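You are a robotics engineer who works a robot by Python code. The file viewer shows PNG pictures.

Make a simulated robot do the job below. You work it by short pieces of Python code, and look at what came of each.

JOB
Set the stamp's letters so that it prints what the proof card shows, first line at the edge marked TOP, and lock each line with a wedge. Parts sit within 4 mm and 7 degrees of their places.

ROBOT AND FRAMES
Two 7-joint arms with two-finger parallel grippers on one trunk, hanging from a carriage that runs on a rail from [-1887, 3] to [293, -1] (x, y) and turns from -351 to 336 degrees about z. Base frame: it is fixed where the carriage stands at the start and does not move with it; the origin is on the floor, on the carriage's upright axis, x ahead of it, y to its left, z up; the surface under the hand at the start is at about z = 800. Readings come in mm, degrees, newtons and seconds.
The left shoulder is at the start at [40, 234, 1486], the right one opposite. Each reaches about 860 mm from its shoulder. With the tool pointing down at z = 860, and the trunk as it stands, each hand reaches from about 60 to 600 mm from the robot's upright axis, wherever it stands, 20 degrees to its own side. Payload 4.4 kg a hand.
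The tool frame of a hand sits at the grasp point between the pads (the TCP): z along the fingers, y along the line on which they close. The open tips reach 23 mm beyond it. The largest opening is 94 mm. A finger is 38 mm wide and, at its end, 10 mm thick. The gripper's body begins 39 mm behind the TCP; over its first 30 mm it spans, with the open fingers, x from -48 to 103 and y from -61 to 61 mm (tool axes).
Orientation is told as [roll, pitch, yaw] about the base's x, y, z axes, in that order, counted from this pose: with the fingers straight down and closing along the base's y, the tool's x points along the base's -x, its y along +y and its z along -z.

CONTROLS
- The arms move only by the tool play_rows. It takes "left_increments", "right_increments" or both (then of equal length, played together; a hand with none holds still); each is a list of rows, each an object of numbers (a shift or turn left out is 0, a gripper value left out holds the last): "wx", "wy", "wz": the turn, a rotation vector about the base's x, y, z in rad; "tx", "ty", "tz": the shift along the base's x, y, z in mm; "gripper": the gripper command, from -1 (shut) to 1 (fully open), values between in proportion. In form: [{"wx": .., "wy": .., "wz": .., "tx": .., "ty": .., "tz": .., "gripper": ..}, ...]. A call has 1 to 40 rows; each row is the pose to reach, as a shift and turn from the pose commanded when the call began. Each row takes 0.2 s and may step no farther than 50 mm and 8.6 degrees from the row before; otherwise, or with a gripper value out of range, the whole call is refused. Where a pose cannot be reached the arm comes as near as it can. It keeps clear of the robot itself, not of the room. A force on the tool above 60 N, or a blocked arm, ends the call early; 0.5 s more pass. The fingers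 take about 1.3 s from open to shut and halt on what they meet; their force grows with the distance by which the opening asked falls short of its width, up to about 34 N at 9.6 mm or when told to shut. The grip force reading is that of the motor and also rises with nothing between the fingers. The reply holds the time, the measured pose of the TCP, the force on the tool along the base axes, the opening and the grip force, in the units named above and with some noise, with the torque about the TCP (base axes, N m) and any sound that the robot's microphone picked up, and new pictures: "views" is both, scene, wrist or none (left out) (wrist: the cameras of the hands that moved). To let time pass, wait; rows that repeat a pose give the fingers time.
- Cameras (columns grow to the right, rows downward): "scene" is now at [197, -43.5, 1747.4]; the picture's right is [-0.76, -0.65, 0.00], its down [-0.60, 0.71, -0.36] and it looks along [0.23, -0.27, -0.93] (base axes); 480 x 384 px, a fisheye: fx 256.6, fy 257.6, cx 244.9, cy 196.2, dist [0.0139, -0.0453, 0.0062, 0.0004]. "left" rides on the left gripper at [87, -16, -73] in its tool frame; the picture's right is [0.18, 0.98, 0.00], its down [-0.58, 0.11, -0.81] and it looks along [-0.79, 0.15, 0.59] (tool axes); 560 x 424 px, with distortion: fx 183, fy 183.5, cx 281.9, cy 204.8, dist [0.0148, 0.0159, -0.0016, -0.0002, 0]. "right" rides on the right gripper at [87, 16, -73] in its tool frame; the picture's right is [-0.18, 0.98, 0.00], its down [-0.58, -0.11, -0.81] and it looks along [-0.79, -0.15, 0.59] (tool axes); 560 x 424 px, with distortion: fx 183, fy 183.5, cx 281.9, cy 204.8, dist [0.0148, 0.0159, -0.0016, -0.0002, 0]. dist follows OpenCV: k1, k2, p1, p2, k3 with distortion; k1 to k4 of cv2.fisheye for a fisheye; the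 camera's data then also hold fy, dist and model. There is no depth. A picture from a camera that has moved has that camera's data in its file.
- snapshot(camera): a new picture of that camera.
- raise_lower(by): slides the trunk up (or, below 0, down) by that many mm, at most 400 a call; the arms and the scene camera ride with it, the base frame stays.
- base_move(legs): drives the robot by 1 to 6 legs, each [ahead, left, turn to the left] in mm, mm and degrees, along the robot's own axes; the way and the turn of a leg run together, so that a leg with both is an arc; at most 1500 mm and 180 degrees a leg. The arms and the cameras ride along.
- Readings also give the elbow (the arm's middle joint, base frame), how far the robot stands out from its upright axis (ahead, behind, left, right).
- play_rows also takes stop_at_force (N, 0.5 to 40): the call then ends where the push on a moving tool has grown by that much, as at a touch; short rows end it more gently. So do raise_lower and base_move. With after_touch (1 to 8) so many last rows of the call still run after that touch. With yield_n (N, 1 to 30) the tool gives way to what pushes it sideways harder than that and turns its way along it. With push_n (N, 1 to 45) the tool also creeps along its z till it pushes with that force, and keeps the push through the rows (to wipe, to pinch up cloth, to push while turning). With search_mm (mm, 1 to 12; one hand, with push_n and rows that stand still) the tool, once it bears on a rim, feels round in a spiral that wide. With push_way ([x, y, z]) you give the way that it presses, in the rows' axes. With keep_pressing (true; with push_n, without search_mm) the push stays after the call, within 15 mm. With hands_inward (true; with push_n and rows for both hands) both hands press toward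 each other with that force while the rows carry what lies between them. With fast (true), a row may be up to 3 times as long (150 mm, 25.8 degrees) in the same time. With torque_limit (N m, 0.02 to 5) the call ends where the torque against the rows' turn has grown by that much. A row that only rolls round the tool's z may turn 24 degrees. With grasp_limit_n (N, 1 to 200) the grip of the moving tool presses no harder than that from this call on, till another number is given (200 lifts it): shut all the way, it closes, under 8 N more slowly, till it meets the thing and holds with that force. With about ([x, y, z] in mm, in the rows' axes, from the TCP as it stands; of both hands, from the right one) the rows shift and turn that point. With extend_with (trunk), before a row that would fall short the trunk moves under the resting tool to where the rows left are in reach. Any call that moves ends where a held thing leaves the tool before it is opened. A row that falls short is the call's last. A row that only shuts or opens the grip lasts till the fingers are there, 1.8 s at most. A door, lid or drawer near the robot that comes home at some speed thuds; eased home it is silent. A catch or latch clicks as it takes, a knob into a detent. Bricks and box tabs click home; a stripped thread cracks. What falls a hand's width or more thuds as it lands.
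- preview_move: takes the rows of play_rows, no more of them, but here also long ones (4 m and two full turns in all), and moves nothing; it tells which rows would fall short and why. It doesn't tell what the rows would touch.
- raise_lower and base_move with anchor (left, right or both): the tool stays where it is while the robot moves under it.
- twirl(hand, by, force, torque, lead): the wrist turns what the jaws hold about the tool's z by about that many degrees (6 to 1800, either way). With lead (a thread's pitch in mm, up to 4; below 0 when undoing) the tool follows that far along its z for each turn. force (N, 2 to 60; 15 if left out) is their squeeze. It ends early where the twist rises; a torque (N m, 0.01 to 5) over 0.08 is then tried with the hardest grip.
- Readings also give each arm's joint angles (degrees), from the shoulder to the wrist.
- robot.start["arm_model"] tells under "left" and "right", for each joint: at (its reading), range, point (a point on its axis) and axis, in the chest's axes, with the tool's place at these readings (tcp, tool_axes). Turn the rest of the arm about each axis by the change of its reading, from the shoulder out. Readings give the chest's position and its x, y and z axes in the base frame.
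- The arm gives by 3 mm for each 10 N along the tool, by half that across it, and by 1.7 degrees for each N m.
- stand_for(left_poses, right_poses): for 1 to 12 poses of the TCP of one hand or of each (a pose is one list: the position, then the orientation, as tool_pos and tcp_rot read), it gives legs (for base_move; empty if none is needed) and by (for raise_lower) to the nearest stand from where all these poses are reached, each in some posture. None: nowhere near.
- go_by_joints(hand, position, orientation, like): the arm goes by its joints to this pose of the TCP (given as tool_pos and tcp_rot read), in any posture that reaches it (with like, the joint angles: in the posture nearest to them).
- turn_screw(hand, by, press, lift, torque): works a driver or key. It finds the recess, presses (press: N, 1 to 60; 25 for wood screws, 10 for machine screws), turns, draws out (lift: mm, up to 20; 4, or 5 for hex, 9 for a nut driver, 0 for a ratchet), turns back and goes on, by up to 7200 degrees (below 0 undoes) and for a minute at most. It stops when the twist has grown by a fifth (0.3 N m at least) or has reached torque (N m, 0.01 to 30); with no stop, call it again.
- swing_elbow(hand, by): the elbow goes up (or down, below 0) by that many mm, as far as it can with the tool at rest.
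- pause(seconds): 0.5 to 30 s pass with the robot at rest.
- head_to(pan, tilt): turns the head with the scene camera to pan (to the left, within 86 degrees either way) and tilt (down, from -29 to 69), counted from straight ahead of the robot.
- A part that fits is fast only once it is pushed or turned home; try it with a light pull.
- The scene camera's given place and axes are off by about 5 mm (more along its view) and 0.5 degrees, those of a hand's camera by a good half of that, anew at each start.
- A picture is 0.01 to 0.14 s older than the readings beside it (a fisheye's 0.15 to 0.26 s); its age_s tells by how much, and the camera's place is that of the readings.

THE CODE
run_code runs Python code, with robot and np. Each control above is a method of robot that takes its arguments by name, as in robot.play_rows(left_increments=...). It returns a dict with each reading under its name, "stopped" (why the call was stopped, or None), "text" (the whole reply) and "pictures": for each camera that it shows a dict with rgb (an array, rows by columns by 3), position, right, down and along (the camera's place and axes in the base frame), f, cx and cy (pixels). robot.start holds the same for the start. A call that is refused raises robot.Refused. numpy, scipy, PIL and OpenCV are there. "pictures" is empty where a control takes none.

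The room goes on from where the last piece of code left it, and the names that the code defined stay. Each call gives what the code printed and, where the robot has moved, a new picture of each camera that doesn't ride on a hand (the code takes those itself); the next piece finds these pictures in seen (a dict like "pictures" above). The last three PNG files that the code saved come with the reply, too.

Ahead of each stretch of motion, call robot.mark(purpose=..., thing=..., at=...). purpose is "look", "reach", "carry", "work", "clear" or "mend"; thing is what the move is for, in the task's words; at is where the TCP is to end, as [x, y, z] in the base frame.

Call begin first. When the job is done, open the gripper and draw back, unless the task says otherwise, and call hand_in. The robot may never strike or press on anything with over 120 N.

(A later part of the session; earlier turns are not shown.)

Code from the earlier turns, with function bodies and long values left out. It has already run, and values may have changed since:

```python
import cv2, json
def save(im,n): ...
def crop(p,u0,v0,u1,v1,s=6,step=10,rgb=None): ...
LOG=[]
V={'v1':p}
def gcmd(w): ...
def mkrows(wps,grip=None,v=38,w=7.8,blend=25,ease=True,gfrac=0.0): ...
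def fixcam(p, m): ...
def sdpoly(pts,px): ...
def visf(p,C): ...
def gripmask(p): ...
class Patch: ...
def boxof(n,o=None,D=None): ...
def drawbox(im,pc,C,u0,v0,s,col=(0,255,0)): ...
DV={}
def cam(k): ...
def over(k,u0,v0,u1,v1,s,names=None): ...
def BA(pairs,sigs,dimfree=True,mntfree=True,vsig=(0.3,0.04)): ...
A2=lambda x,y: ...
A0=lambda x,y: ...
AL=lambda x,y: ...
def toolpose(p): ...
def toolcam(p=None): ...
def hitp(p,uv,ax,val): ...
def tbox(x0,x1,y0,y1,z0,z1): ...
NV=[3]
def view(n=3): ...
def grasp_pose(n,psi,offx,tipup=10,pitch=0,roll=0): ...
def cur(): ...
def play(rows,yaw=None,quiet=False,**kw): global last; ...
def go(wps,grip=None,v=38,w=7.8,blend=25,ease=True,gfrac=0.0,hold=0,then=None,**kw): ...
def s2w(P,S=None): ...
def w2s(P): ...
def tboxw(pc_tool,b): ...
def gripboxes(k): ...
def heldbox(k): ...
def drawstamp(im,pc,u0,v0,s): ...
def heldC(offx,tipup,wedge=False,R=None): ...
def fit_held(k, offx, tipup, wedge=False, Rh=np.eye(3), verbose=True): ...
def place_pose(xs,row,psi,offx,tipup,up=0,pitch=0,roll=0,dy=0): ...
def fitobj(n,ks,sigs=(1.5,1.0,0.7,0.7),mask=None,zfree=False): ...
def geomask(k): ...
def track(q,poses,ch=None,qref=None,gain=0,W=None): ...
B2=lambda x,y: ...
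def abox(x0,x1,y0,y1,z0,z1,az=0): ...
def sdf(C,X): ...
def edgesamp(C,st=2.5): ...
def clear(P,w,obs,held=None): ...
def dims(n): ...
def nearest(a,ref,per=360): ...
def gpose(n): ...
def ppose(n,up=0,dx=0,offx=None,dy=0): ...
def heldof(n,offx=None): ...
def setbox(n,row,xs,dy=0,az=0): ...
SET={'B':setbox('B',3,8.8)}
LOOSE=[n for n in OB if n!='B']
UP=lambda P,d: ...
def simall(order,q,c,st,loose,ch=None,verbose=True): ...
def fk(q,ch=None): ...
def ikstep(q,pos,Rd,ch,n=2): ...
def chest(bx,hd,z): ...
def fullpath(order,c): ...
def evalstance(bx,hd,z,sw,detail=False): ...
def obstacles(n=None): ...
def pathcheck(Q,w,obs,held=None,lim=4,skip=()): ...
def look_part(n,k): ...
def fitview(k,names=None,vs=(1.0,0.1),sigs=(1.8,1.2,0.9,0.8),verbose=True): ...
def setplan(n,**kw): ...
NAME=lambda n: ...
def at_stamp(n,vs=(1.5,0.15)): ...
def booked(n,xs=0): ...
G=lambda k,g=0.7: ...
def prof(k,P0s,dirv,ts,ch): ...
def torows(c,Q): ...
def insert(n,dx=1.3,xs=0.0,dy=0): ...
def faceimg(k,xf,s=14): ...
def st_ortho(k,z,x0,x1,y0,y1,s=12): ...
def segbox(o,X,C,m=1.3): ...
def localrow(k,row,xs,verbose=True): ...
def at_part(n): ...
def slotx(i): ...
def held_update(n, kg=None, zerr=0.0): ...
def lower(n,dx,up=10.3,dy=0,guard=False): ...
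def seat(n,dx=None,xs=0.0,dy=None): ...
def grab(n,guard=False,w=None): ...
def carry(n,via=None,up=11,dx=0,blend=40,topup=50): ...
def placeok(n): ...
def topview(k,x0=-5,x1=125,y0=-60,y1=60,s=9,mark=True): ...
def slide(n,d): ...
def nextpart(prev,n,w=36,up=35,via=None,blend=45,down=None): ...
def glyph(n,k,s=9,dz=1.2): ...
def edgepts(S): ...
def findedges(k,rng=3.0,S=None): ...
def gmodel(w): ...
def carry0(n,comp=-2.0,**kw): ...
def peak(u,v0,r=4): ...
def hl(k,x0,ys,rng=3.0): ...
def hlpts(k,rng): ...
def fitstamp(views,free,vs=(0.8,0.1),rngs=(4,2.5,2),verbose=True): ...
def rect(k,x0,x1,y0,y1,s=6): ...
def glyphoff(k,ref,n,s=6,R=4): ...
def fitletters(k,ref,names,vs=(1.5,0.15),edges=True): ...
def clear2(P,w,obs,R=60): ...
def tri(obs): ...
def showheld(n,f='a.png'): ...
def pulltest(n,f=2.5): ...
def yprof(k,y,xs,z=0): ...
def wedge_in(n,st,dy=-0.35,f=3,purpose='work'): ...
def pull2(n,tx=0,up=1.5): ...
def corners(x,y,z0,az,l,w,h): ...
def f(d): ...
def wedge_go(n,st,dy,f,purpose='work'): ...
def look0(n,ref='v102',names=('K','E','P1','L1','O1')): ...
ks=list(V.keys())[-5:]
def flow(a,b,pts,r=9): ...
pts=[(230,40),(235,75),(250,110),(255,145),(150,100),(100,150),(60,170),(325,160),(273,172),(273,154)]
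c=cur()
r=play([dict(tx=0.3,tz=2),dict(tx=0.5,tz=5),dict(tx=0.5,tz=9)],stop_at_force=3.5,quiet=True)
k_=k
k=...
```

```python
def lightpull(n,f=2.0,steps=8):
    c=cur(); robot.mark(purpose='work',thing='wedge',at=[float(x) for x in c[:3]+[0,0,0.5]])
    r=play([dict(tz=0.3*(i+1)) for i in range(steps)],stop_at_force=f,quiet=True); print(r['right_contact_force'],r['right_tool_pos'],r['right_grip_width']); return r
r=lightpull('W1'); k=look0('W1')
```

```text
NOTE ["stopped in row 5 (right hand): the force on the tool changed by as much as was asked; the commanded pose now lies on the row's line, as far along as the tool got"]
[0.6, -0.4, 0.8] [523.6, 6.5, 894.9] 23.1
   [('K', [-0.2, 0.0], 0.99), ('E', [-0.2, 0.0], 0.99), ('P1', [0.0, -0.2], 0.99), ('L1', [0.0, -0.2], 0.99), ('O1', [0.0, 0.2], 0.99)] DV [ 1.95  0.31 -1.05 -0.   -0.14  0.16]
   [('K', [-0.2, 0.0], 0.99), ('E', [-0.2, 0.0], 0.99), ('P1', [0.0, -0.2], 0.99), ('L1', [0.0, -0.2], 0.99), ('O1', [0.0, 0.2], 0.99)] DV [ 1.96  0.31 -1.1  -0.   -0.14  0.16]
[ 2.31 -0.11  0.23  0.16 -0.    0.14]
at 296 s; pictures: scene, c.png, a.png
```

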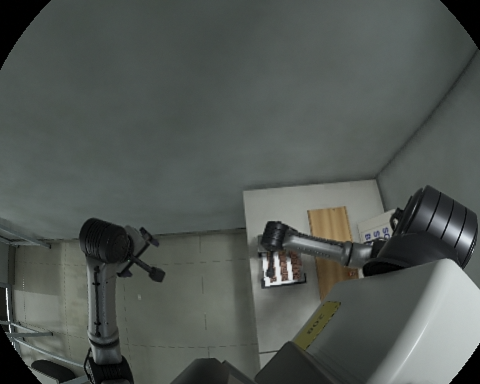

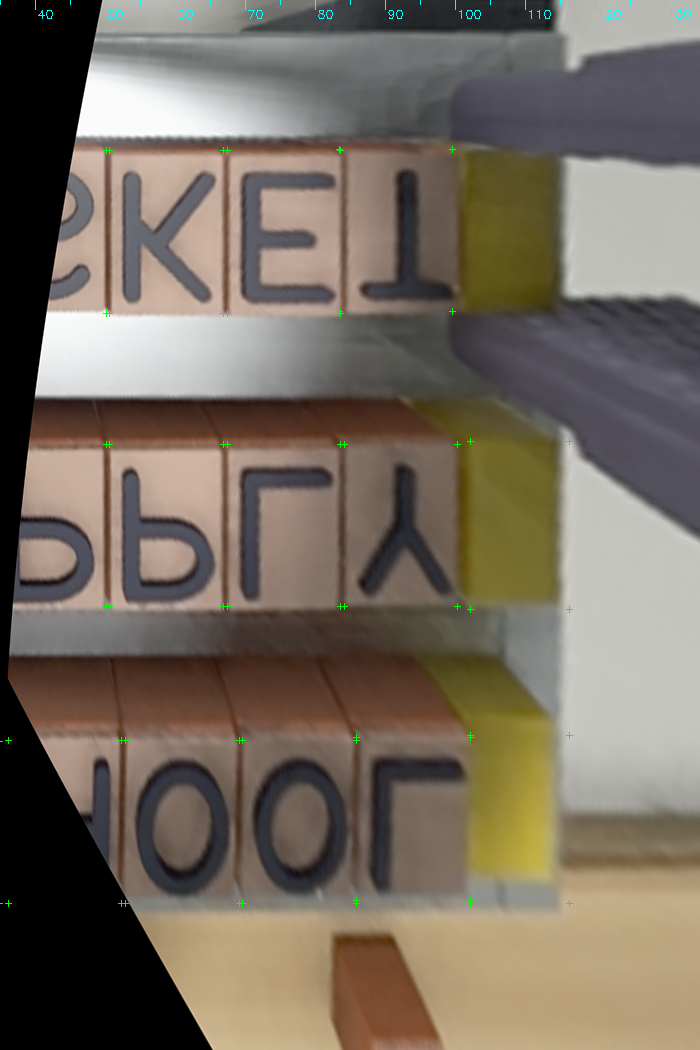

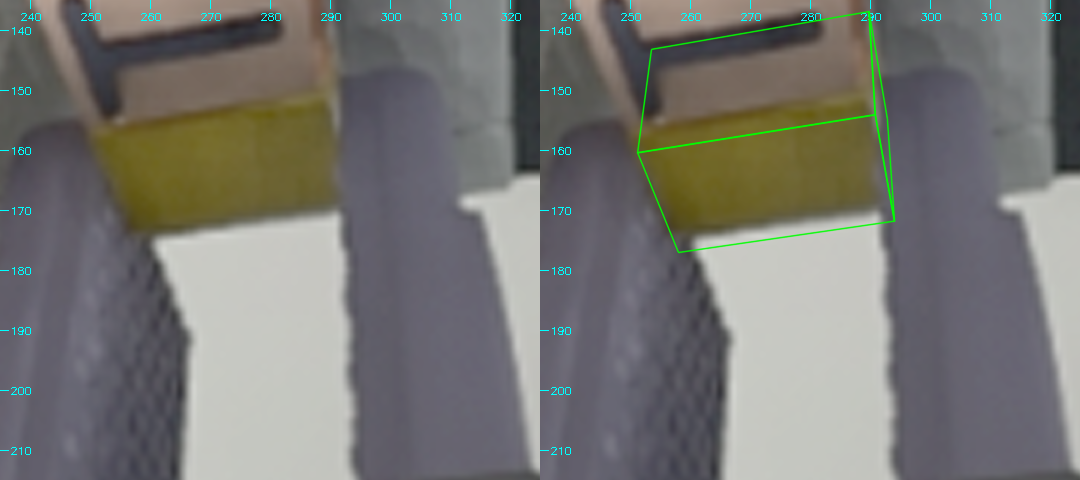

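```python
SET['W1']=setbox('W1',3,110.0,0); SET['W2']=setbox('W2',1,110.0,0); SET.pop('W3')
setplan('W3',row=2,py=0,psi=0,offx=12.2,tu=11.2,pit=0,rol=0)
c=cur(); tgt=ppose('W3',up=12.5,dx=2.3,dy=-0.1)
Q=np.array([UP(c,6),UP(c,14),c+[0,-9,19,0,0,0],tgt+[0,16,7,0,0,0],tgt+[0,3,5,0,0,0],tgt])
pathcheck(Q,30,obstacles(),lim=0.5)
robot.mark(purpose='mend',thing='wedge',at=[float(x) for x in ppose('W3',up=1,dx=2.3)[:3]])
rows=[dict(gripper=gcmd(30))]+[dict(r_,gripper=gcmd(30)) for r_ in torows(c,Q)]
r=play(rows); 
kp='v%d'%(NV[0]-1); k=view(4); V[k]['set']=dict(SET); DV[k]=DV[kp].copy(); fitletters(k,'v102',['P1','L1','Y','O2','O1','L2'],edges=False); print((cur()-ppose('W3')).round(2)); save(topview(k,35,135,-75,75,7),'c.png')
save(crop(V[k],150,60,400,230,4.4,20,rgb=G(k,0.6)),'b.png')
```

```text
path: rows 6 clear (np.float64(2.9), 'f+0', 'W1', [523.0, 7.0, 899.0, -0.0, -0.0, 0.0]) elbow ymin -309 xmax 394 j6 margin 38
t 298.4 stop None | pos [524.4, -37.5, 908.1] rot [0.2, 0.1, 0.2] F [-0.9, -0.7, -0.5] w 30.0 g 0.1
   q [-25.4, 19.1, -16.4, 103.7, 9.9, -73.7, 64.6] elbow [387.8, -309.8, 1187.9] out [495.0, 159.0, 406.0, 421.0] []
   [('P1', [0.7, 1.5], 0.96), ('L1', [0.8, 1.7], 0.93), ('Y', [1.2, 1.5], 0.94), ('O2', [0.7, 1.3], 0.96), ('O1', [0.8, 1.2], 0.95), ('L2', [0.8, 1.2], 0.98)] DV [ 0.13 -0.47 -0.76  0.02 -0.04  0.03]
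   [('P1', [-0.2, 0.0], 0.96), ('L1', [-0.2, -0.2], 0.93), ('Y', [0.2, 0.0], 0.94), ('O2', [0.0, 0.0], 0.96), ('O1', [0.0, 0.0], 0.94), ('L2', [0.0, 0.0], 0.98)] DV [ 0.1  -0.52 -0.58  0.03 -0.07  0.06]
[ 1.75 -1.89 13.24  0.22 -0.    0.15]
at 298 s; pictures: scene, c.png, b.png
```

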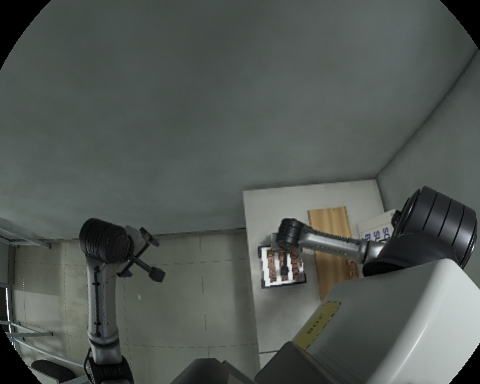

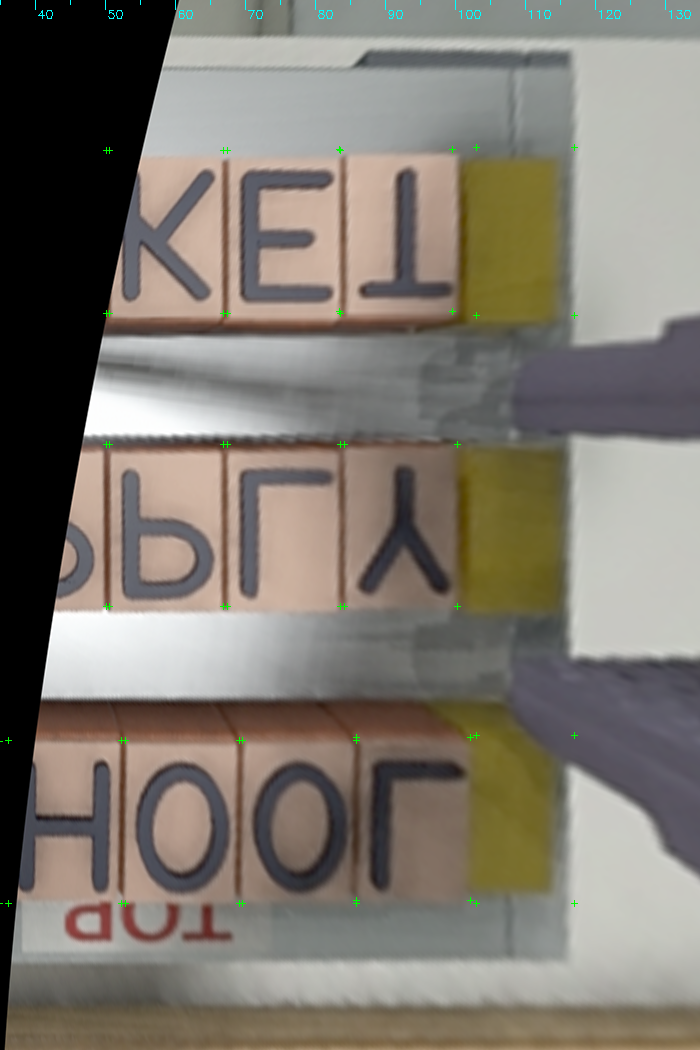

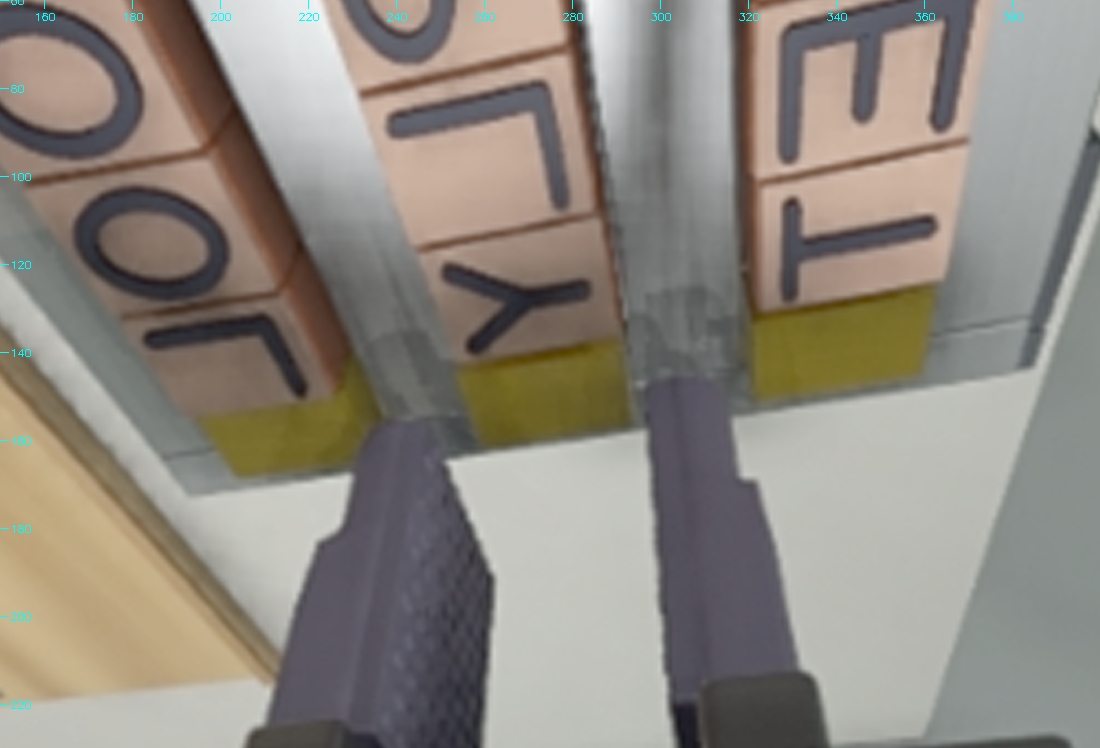

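```python
def look2(n,names):
    kp='v%d'%(NV[0]-1); k=view(4); V[k]['held']=heldof(n); V[k]['set']=dict(SET); DV[k]=DV[kp].copy(); fitletters(k,'v102',list(names),edges=False); print('  e',(cur()-ppose(n)).round(2)); save(topview(k,35,135,-75,75,7),'c.png'); showheld(n); return k
N2=['P1','L1','Y','O2','O1','L2']
c=cur(); Q=[ppose('W3',up=u,dx=2.3,dy=-0.3) for u in (11,7,3.5,1.1)]
r=play(torows(c,Q),stop_at_force=3,quiet=True); print(r['right_contact_force'])
if not r['stopped']:
    r=play([dict(gripper=gcmd(17))],quiet=True); print(r['right_contact_force'],r['right_grip_width'],r['right_grasp_force'])
    k=look2('W3',N2)
```

```text
[1.1, 0.1, -0.5]
   NOTE ['left_mean force: [-0.2, -0.23, -0.02]', 'right_mean force: [-0.05, -0.2, -0.07]']
[-0.5, 0.4, 0.0] 22.7 20.5
   [('P1', [0.7, -1.8], 0.97), ('L1', [0.7, -2.0], 0.94), ('Y', [0.8, -1.8], 0.93), ('O2', [0.8, -1.8], 0.96), ('O1', [0.8, -2.0], 0.95), ('L2', [0.8, -1.8], 0.98)] DV [ 1.71 -1.18 -1.37  0.05 -0.06  0.1 ]
   [('P1', [0.0, 0.0], 0.97), ('L1', [-0.2, -0.2], 0.94), ('Y', [0.0, 0.0], 0.93), ('O2', [0.0, 0.0], 0.96), ('O1', [0.0, 0.0], 0.95), ('L2', [0.0, 0.0], 0.98)] DV [ 1.67 -1.23 -1.38  0.03 -0.01  0.05]
  e [ 1.97  0.03  0.56 -0.26  0.15 -0.41]
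at 300 s; pictures: scene, c.png, a.png
```

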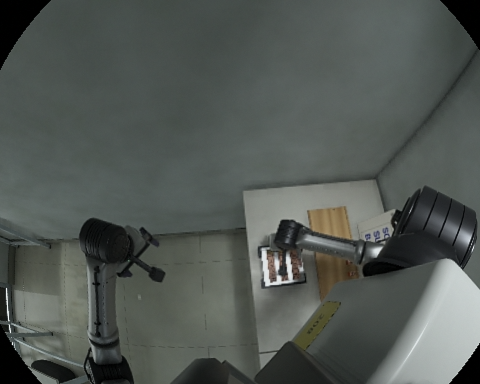

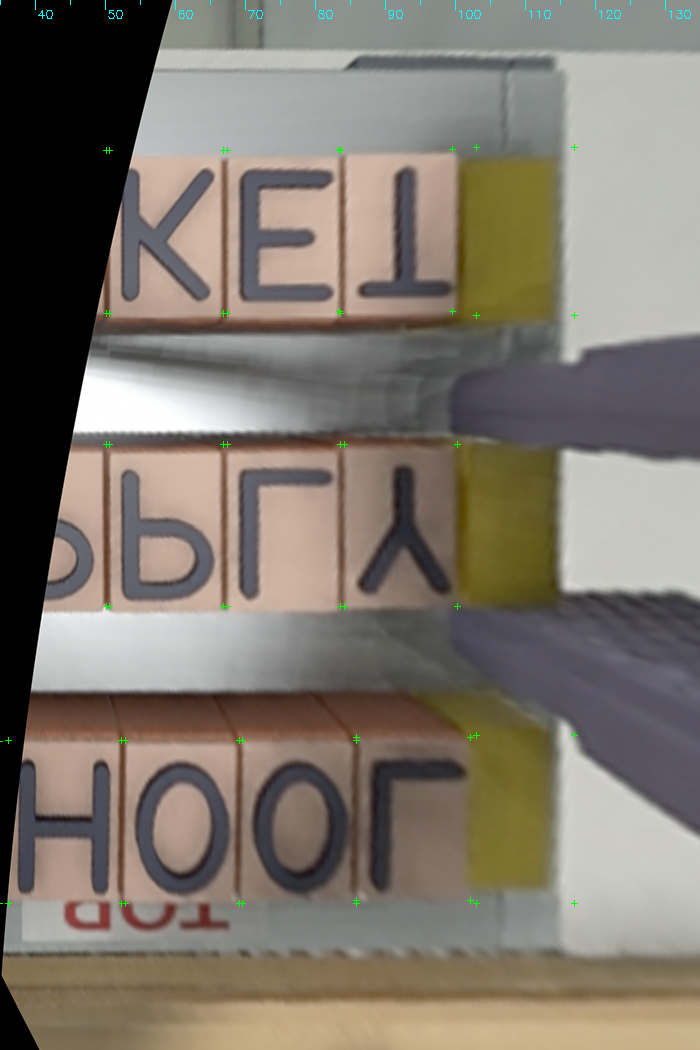

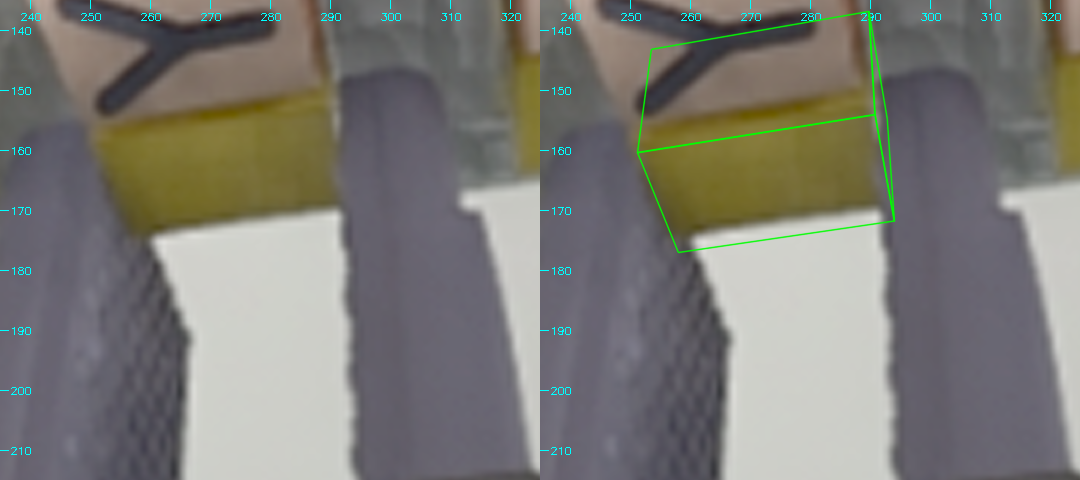

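```python
c=cur(); robot.mark(purpose='mend',thing='wedge',at=[float(x) for x in c[:3]+[0,0,8.5]])
r=play([dict(tz=z) for z in (0.35,0.7,1.05,1.4,1.75,2.1,2.6,3.4,5.5,8.5)],stop_at_force=2,quiet=True); print(r['right_contact_force'],r['right_tool_pos'],r['stopped'])
k=look2('W3',N2)
```

```text
[0.5, -0.8, -0.6] [524.8, -36.1, 905.2] None
   [('P1', [-0.5, 1.2], 0.96), ('L1', [-0.7, 1.2], 0.94), ('Y', [-0.5, 1.5], 0.89), ('O2', [-0.3, 1.5], 0.96), ('O1', [-0.5, 1.5], 0.95), ('L2', [-0.5, 1.7], 0.98)] DV [ 0.66 -0.52 -1.2   0.03 -0.1   0.09]
   [('P1', [0.0, -0.2], 0.97), ('L1', [0.0, -0.2], 0.94), ('Y', [0.2, 0.0], 0.89), ('O2', [0.0, 0.0], 0.96), ('O1', [0.2, 0.0], 0.95), ('L2', [0.0, 0.0], 0.98)] DV [ 0.62 -0.57 -1.09  0.02 -0.08  0.06]
  e [ 2.46 -0.43  9.17 -0.21  0.18 -0.4 ]
at 303 s; pictures: scene, c.png, a.png
```

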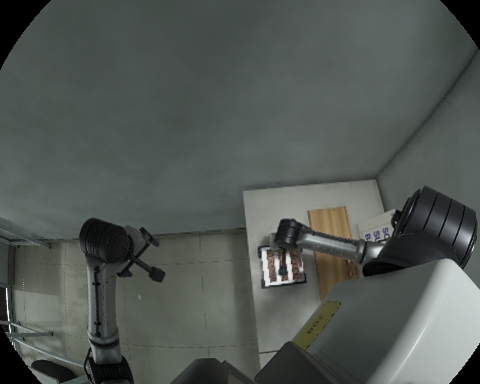

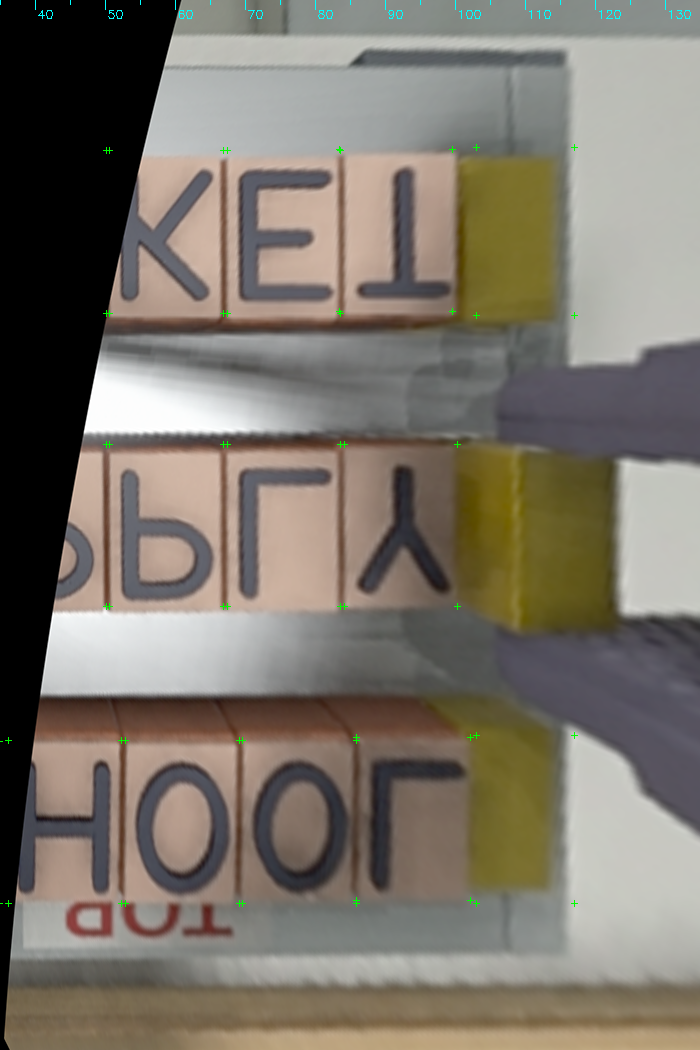

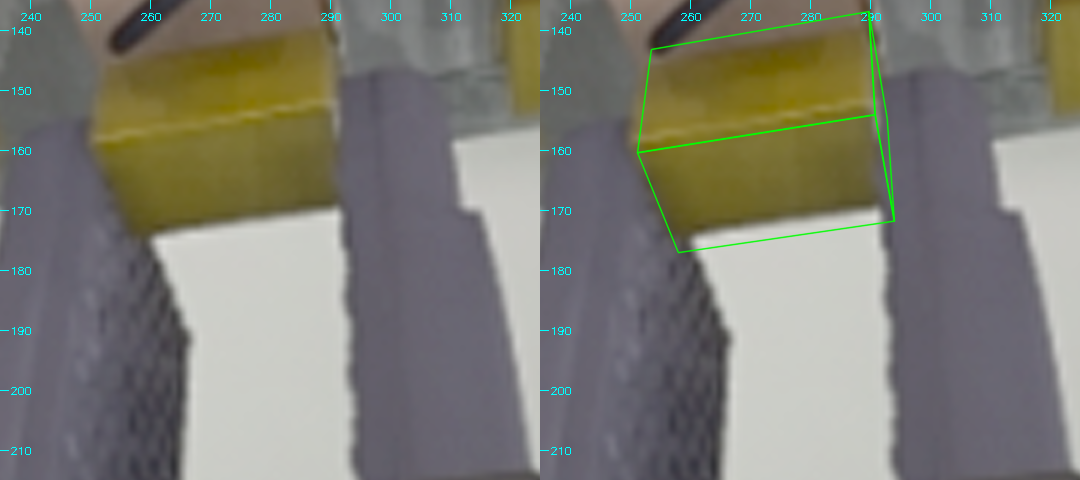

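```python
k_=k
k=wedge_go('W3',[(7.5,2.15),(5.5,2.1),(3.5,2.1),(2.0,2.1),(1.0,2.1),(0.2,2.1),(-0.6,2.1),(-1.3,2.1),(-2.0,2.1),(-2.7,2.1)],dy=-0.2,f=7,purpose='mend')
DV[k]=DV[k_].copy(); fitletters(k,'v102',N2,edges=False); print((cur()-ppose('W3')).round(2)); save(topview(k,35,135,-75,75,7),'c.png'); showheld('W3')
```

```text
NOTE ['heard: snap', "stopped in row 10 (right hand): the force on the tool changed by as much as was asked; the commanded pose now lies on the row's line, as far along as the tool got"]
   rows 10 F [0.8, -1.9, -0.1] w 22.7 [523.3, -36.3, 894.6]
   [('P1', [-0.7, -1.3], 0.97), ('L1', [-0.7, -1.3], 0.94), ('Y', [-0.5, -1.2], 0.95), ('O2', [-0.5, -1.5], 0.96), ('O1', [-0.5, -1.3], 0.95), ('L2', [-0.5, -1.3], 0.98)] DV [ 1.9  -0.5  -0.6   0.01 -0.08  0.12]
   [('P1', [-0.2, -0.2], 0.96), ('L1', [-0.2, 0.0], 0.94), ('Y', [0.0, 0.0], 0.95), ('O2', [0.0, -0.2], 0.96), ('O1', [0.0, 0.0], 0.95), ('L2', [-0.2, 0.0], 0.98)] DV [ 1.92 -0.5  -0.61  0.   -0.07  0.11]
[ 1.69 -0.32 -0.64  0.29 -0.16 -0.03]
at 305 s; pictures: scene, c.png, a.png
```

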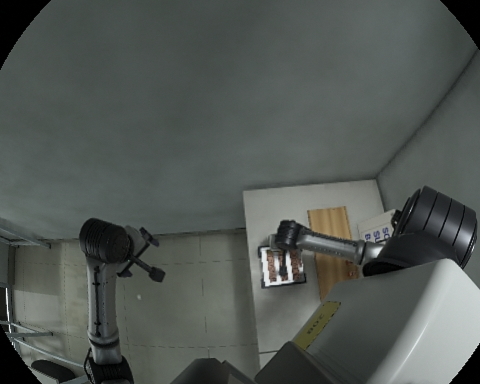

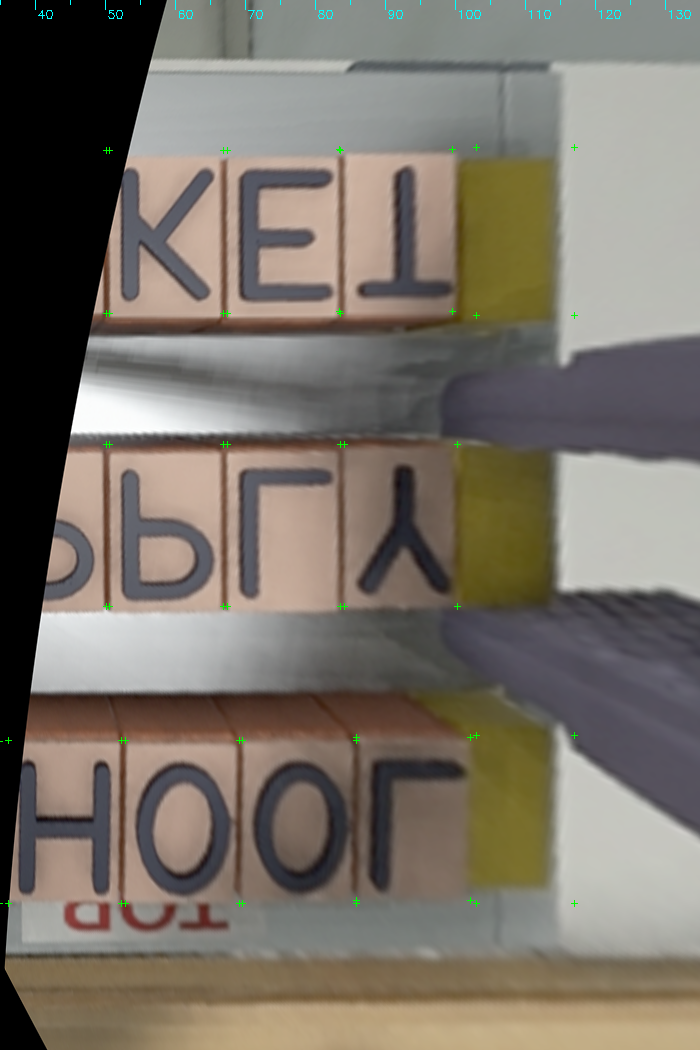

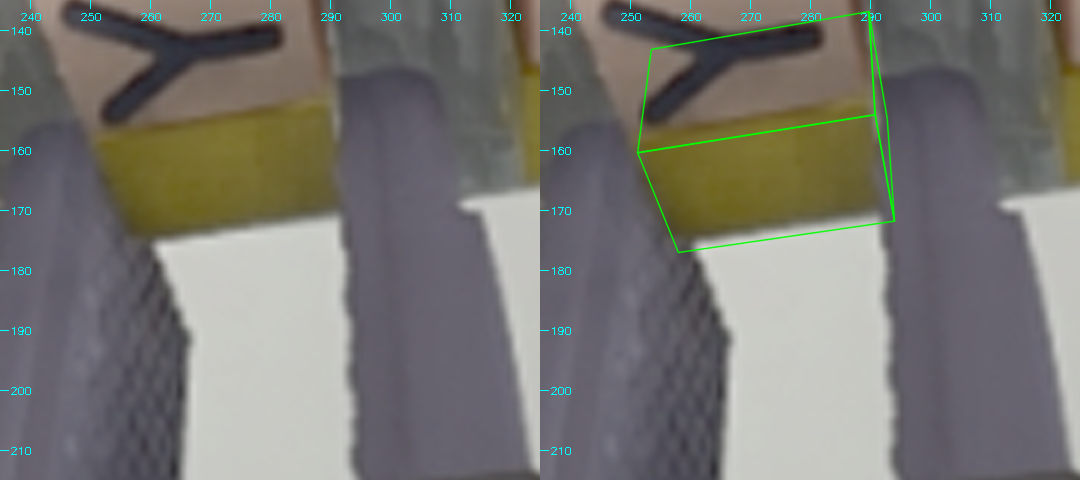

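```python
r=lightpull('W3',f=2.0,steps=9); print(r['stopped']); k=look2('W3',N2)
```

```text
NOTE ["stopped in row 3 (right hand): the force on the tool changed by as much as was asked; the commanded pose now lies on the row's line, as far along as the tool got"]
[-0.5, -1.8, 0.1] [523.3, -36.2, 894.6] 22.7
stopped in row 3 (right hand): the force on the tool changed by as much as was asked; the commanded pose now lies on the row's line, as far along as the tool got
   [('P1', [0.0, -0.2], 0.96), ('L1', [0.0, 0.0], 0.94), ('Y', [0.2, 0.0], 0.95), ('O2', [0.2, 0.0], 0.96), ('O1', [0.2, 0.0], 0.95), ('L2', [0.0, 0.0], 0.98)] DV [ 1.92 -0.5  -0.73  0.02 -0.06  0.1 ]
   [('P1', [-0.2, 0.0], 0.96), ('L1', [-0.2, 0.0], 0.94), ('Y', [0.0, 0.2], 0.95), ('O2', [0.0, 0.0], 0.96), ('O1', [0.0, 0.0], 0.95), ('L2', [0.0, 0.2], 0.98)] DV [ 1.89 -0.55 -0.59  0.02 -0.09  0.13]
  e [ 1.74 -0.39 -0.72  0.27 -0.14 -0.04]
at 307 s; pictures: scene, c.png, a.png
```

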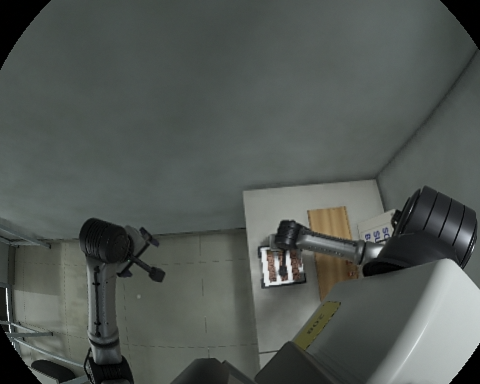

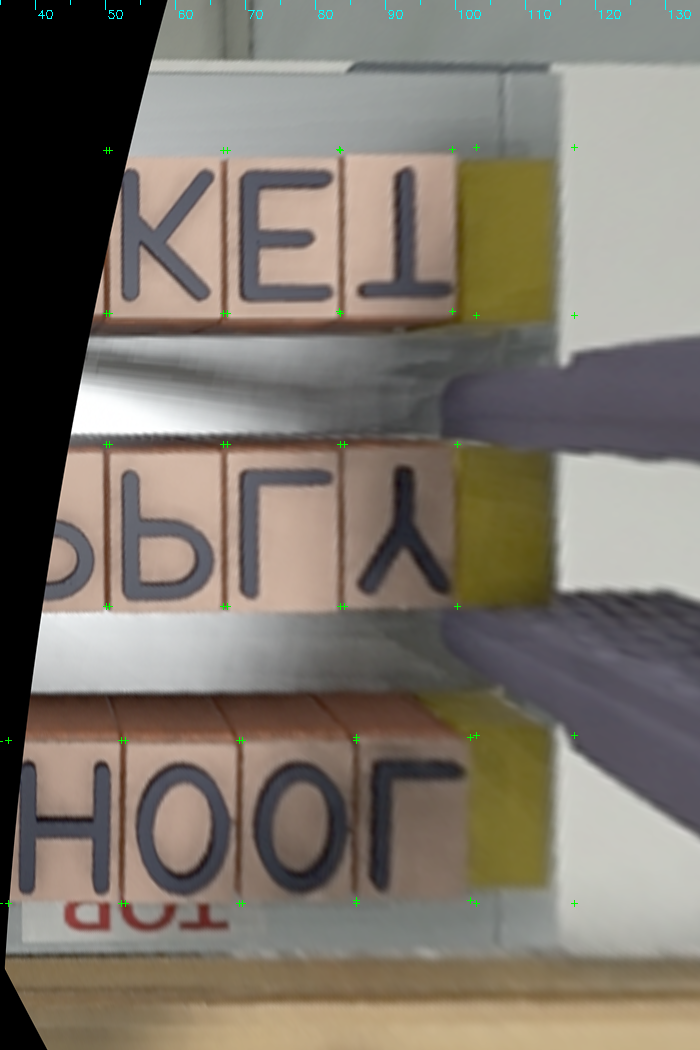

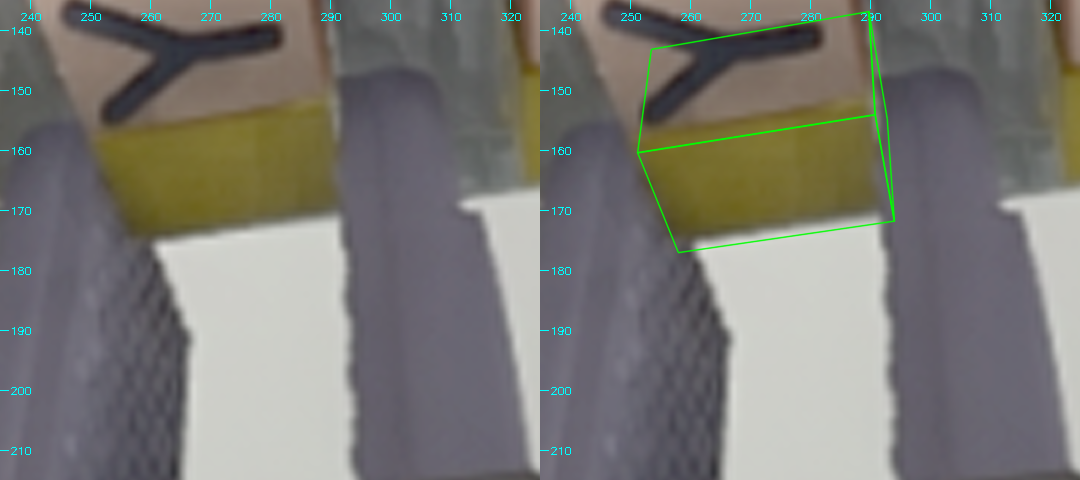

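```python
c=cur(); end=np.array([395,-45,1000,0,0,0.])
_,Q1=mkrows([UP(c,7),UP(c,17)],v=10,ease=False,blend=0.1)
c1=UP(c,17); _cur=cur; cur=lambda:c1
try: _,Q2=mkrows([UP(c,45),end],blend=35)
finally: cur=_cur
Q=np.r_[Q1,Q2]; pathcheck(Q,30,obstacles(),lim=0.5)
rows=[dict(gripper=gcmd(30))]+[dict(r_,gripper=gcmd(30) if i<3 else 1.0) for i,r_ in enumerate(torows(c,Q))]
print(Q.round(0))
robot.mark(purpose='clear',thing='wedge',at=[float(x) for x in end[:3]])
r=play(rows,0)
k=view(6); SET['W3']=setbox('W3',2,110,0); V[k]['set']=dict(SET)
save(crop(V[k],190,50,390,240,5,20,rgb=G(k,0.7)),'a.png')
print([[l for l in t.split('\n') if l.startswith('heard')] for t in LOG if 'heard' in t])
```

```text
path: rows 8 clear (np.float64(3.2), 'f+0', 'frame', [523.0, -35.0, 899.0, 0.0, -0.0, -0.0]) elbow ymin -351 xmax 388 j4 margin 18
[[ 523.  -35.  905.    0.   -0.   -0.]
 [ 523.  -35.  913.    0.   -0.   -0.]
 [ 522.  -35.  930.    0.   -0.   -0.]
 [ 496.  -37.  953.    0.   -0.   -0.]
 [ 463.  -40.  969.    0.   -0.   -0.]
 [ 430.  -42.  984.    0.   -0.   -0.]
 [ 405.  -44.  995.    0.   -0.   -0.]
 [ 395.  -45. 1000.    0.    0.    0.]]
t 309.0 stop None | pos [394.5, -44.9, 998.5] rot [0.2, -0.3, -0.2] F [0.1, -0.2, 0.7] w 93.9 g 0.2
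   q [-40.8, 14.5, -24.3, 125.9, -5.9, -83.1, 72.7] elbow [299.2, -349.8, 1231.9] out [495.0, 258.0, 406.0, 386.0] []
[['heard: snap'], ['heard: snap'], ['heard: pop'], ['heard: snap'], ['heard: pop'], ['heard: snap'], ['heard: snap']]
at 309 s; pictures: scene, a.png
```

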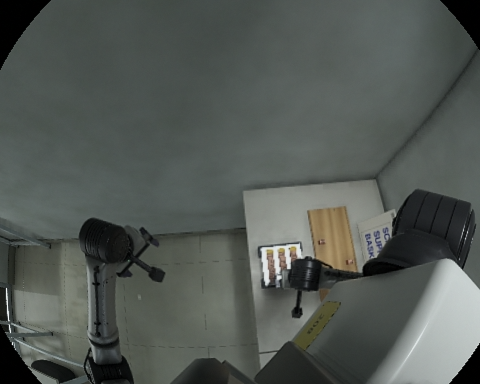

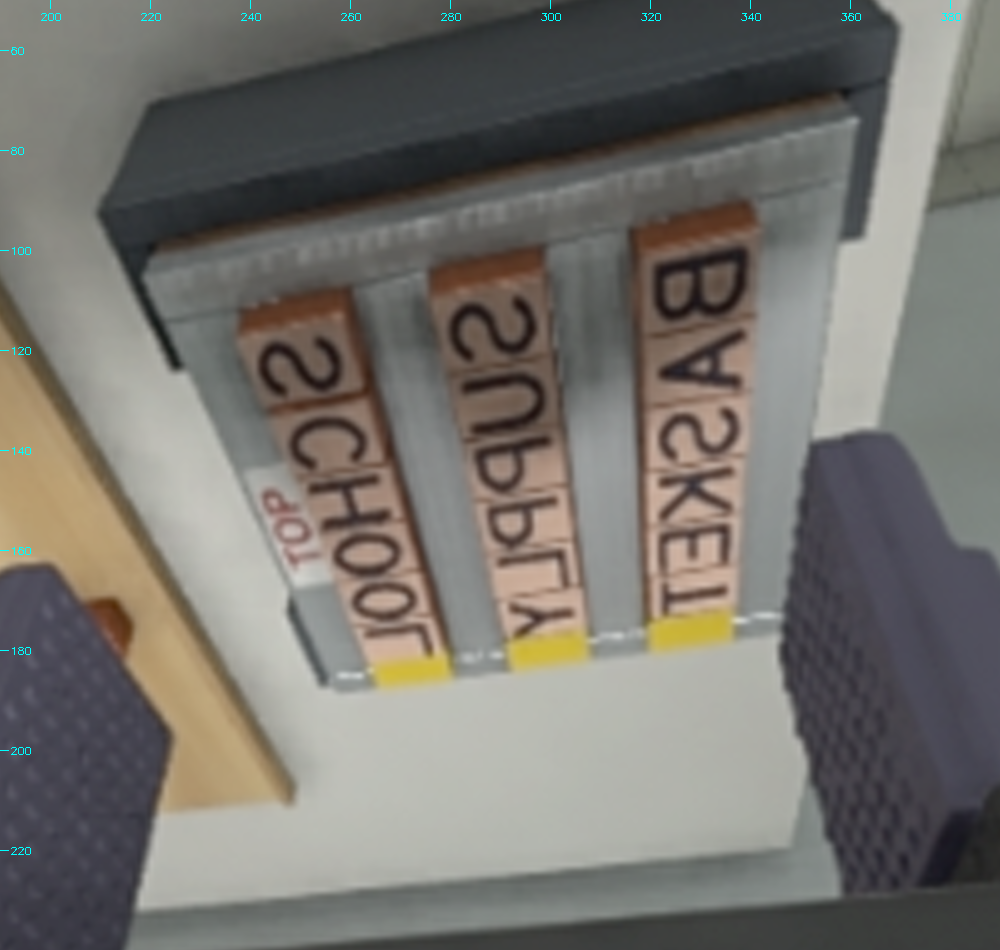

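```python
k='v%d'%(NV[0]-1); fitstamp([k],[],vs=(1.5,0.15),rngs=(4,2.5,2))
im=topview(k,-15,135,-80,80,6,mark=False); save(np.ascontiguousarray(im[::-1]),'a.png')
full=crop(V[k],0,0,560,424,2,40,rgb=G(k,0.8))
for m in LOOSE: drawbox(full,cam(k),boxof(m),0,0,2)
save(full,'b.png')
s=seen['scene']['rgb']; save(cv2.resize(s[170:340,235:415],None,fx=5,fy=5,interpolation=cv2.INTER_CUBIC),'c.png')
```

```text
v117 n [ 0  0  0  0 18 10] hl 10 mad 0.13 DV [-0.24 -0.12 -2.5  -0.02 -0.14  0.11]
at 309 s; pictures: a.png, b.png, c.png
```

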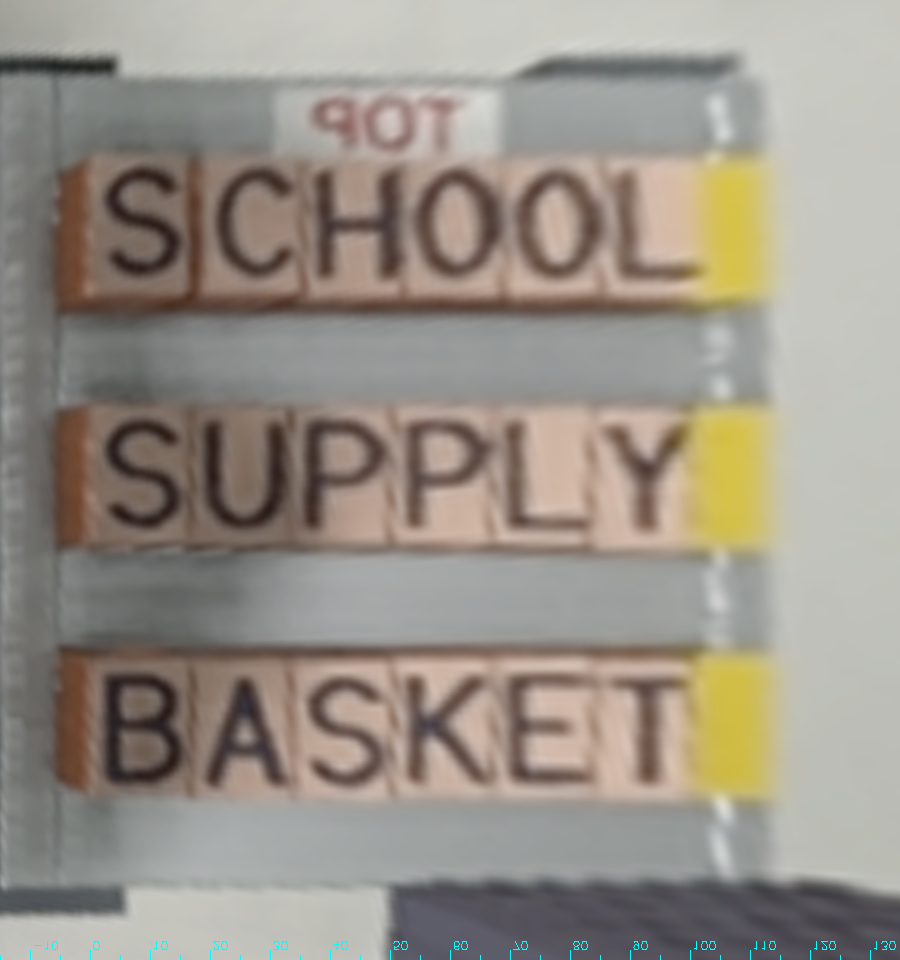

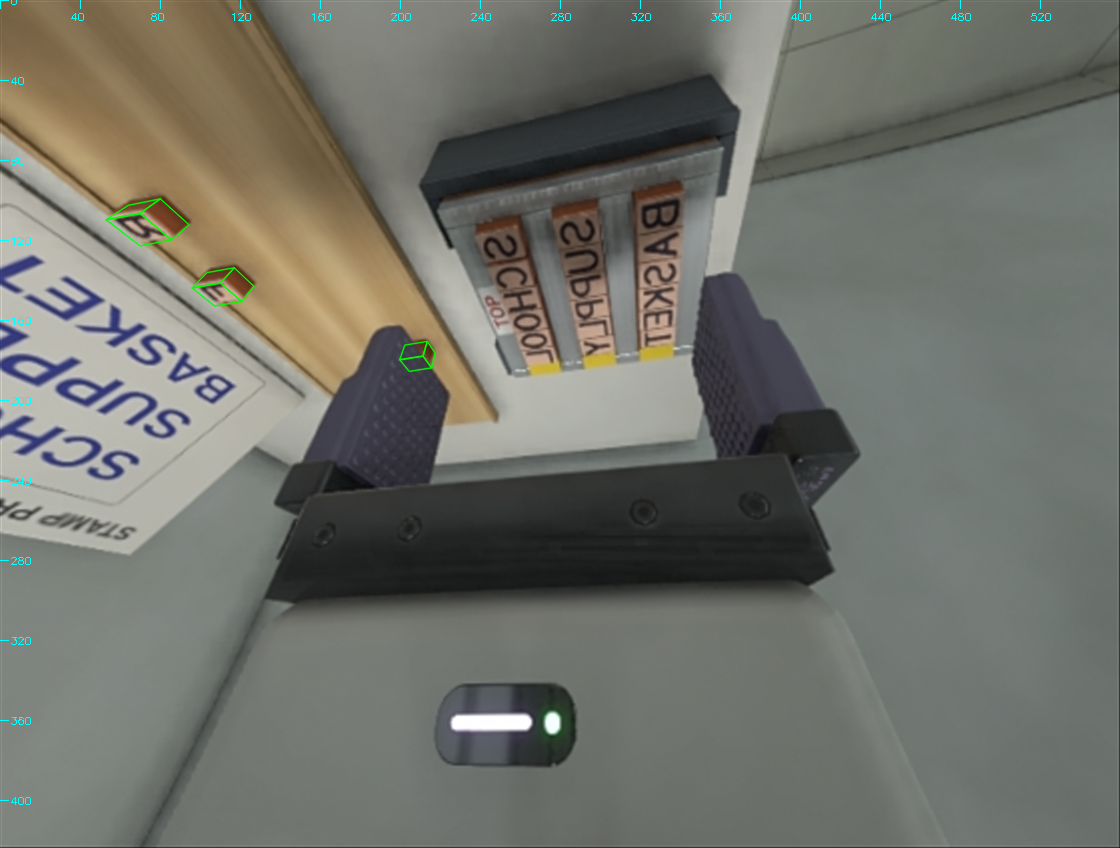

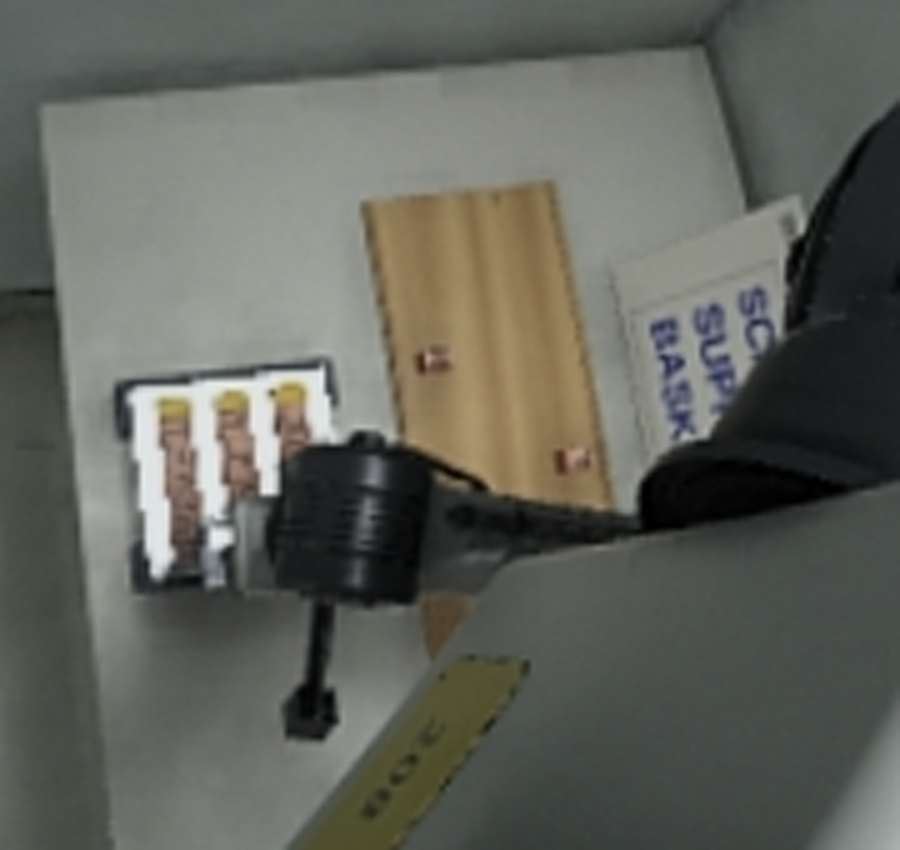

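Request:
hand_in()

```text
Handed in.
```

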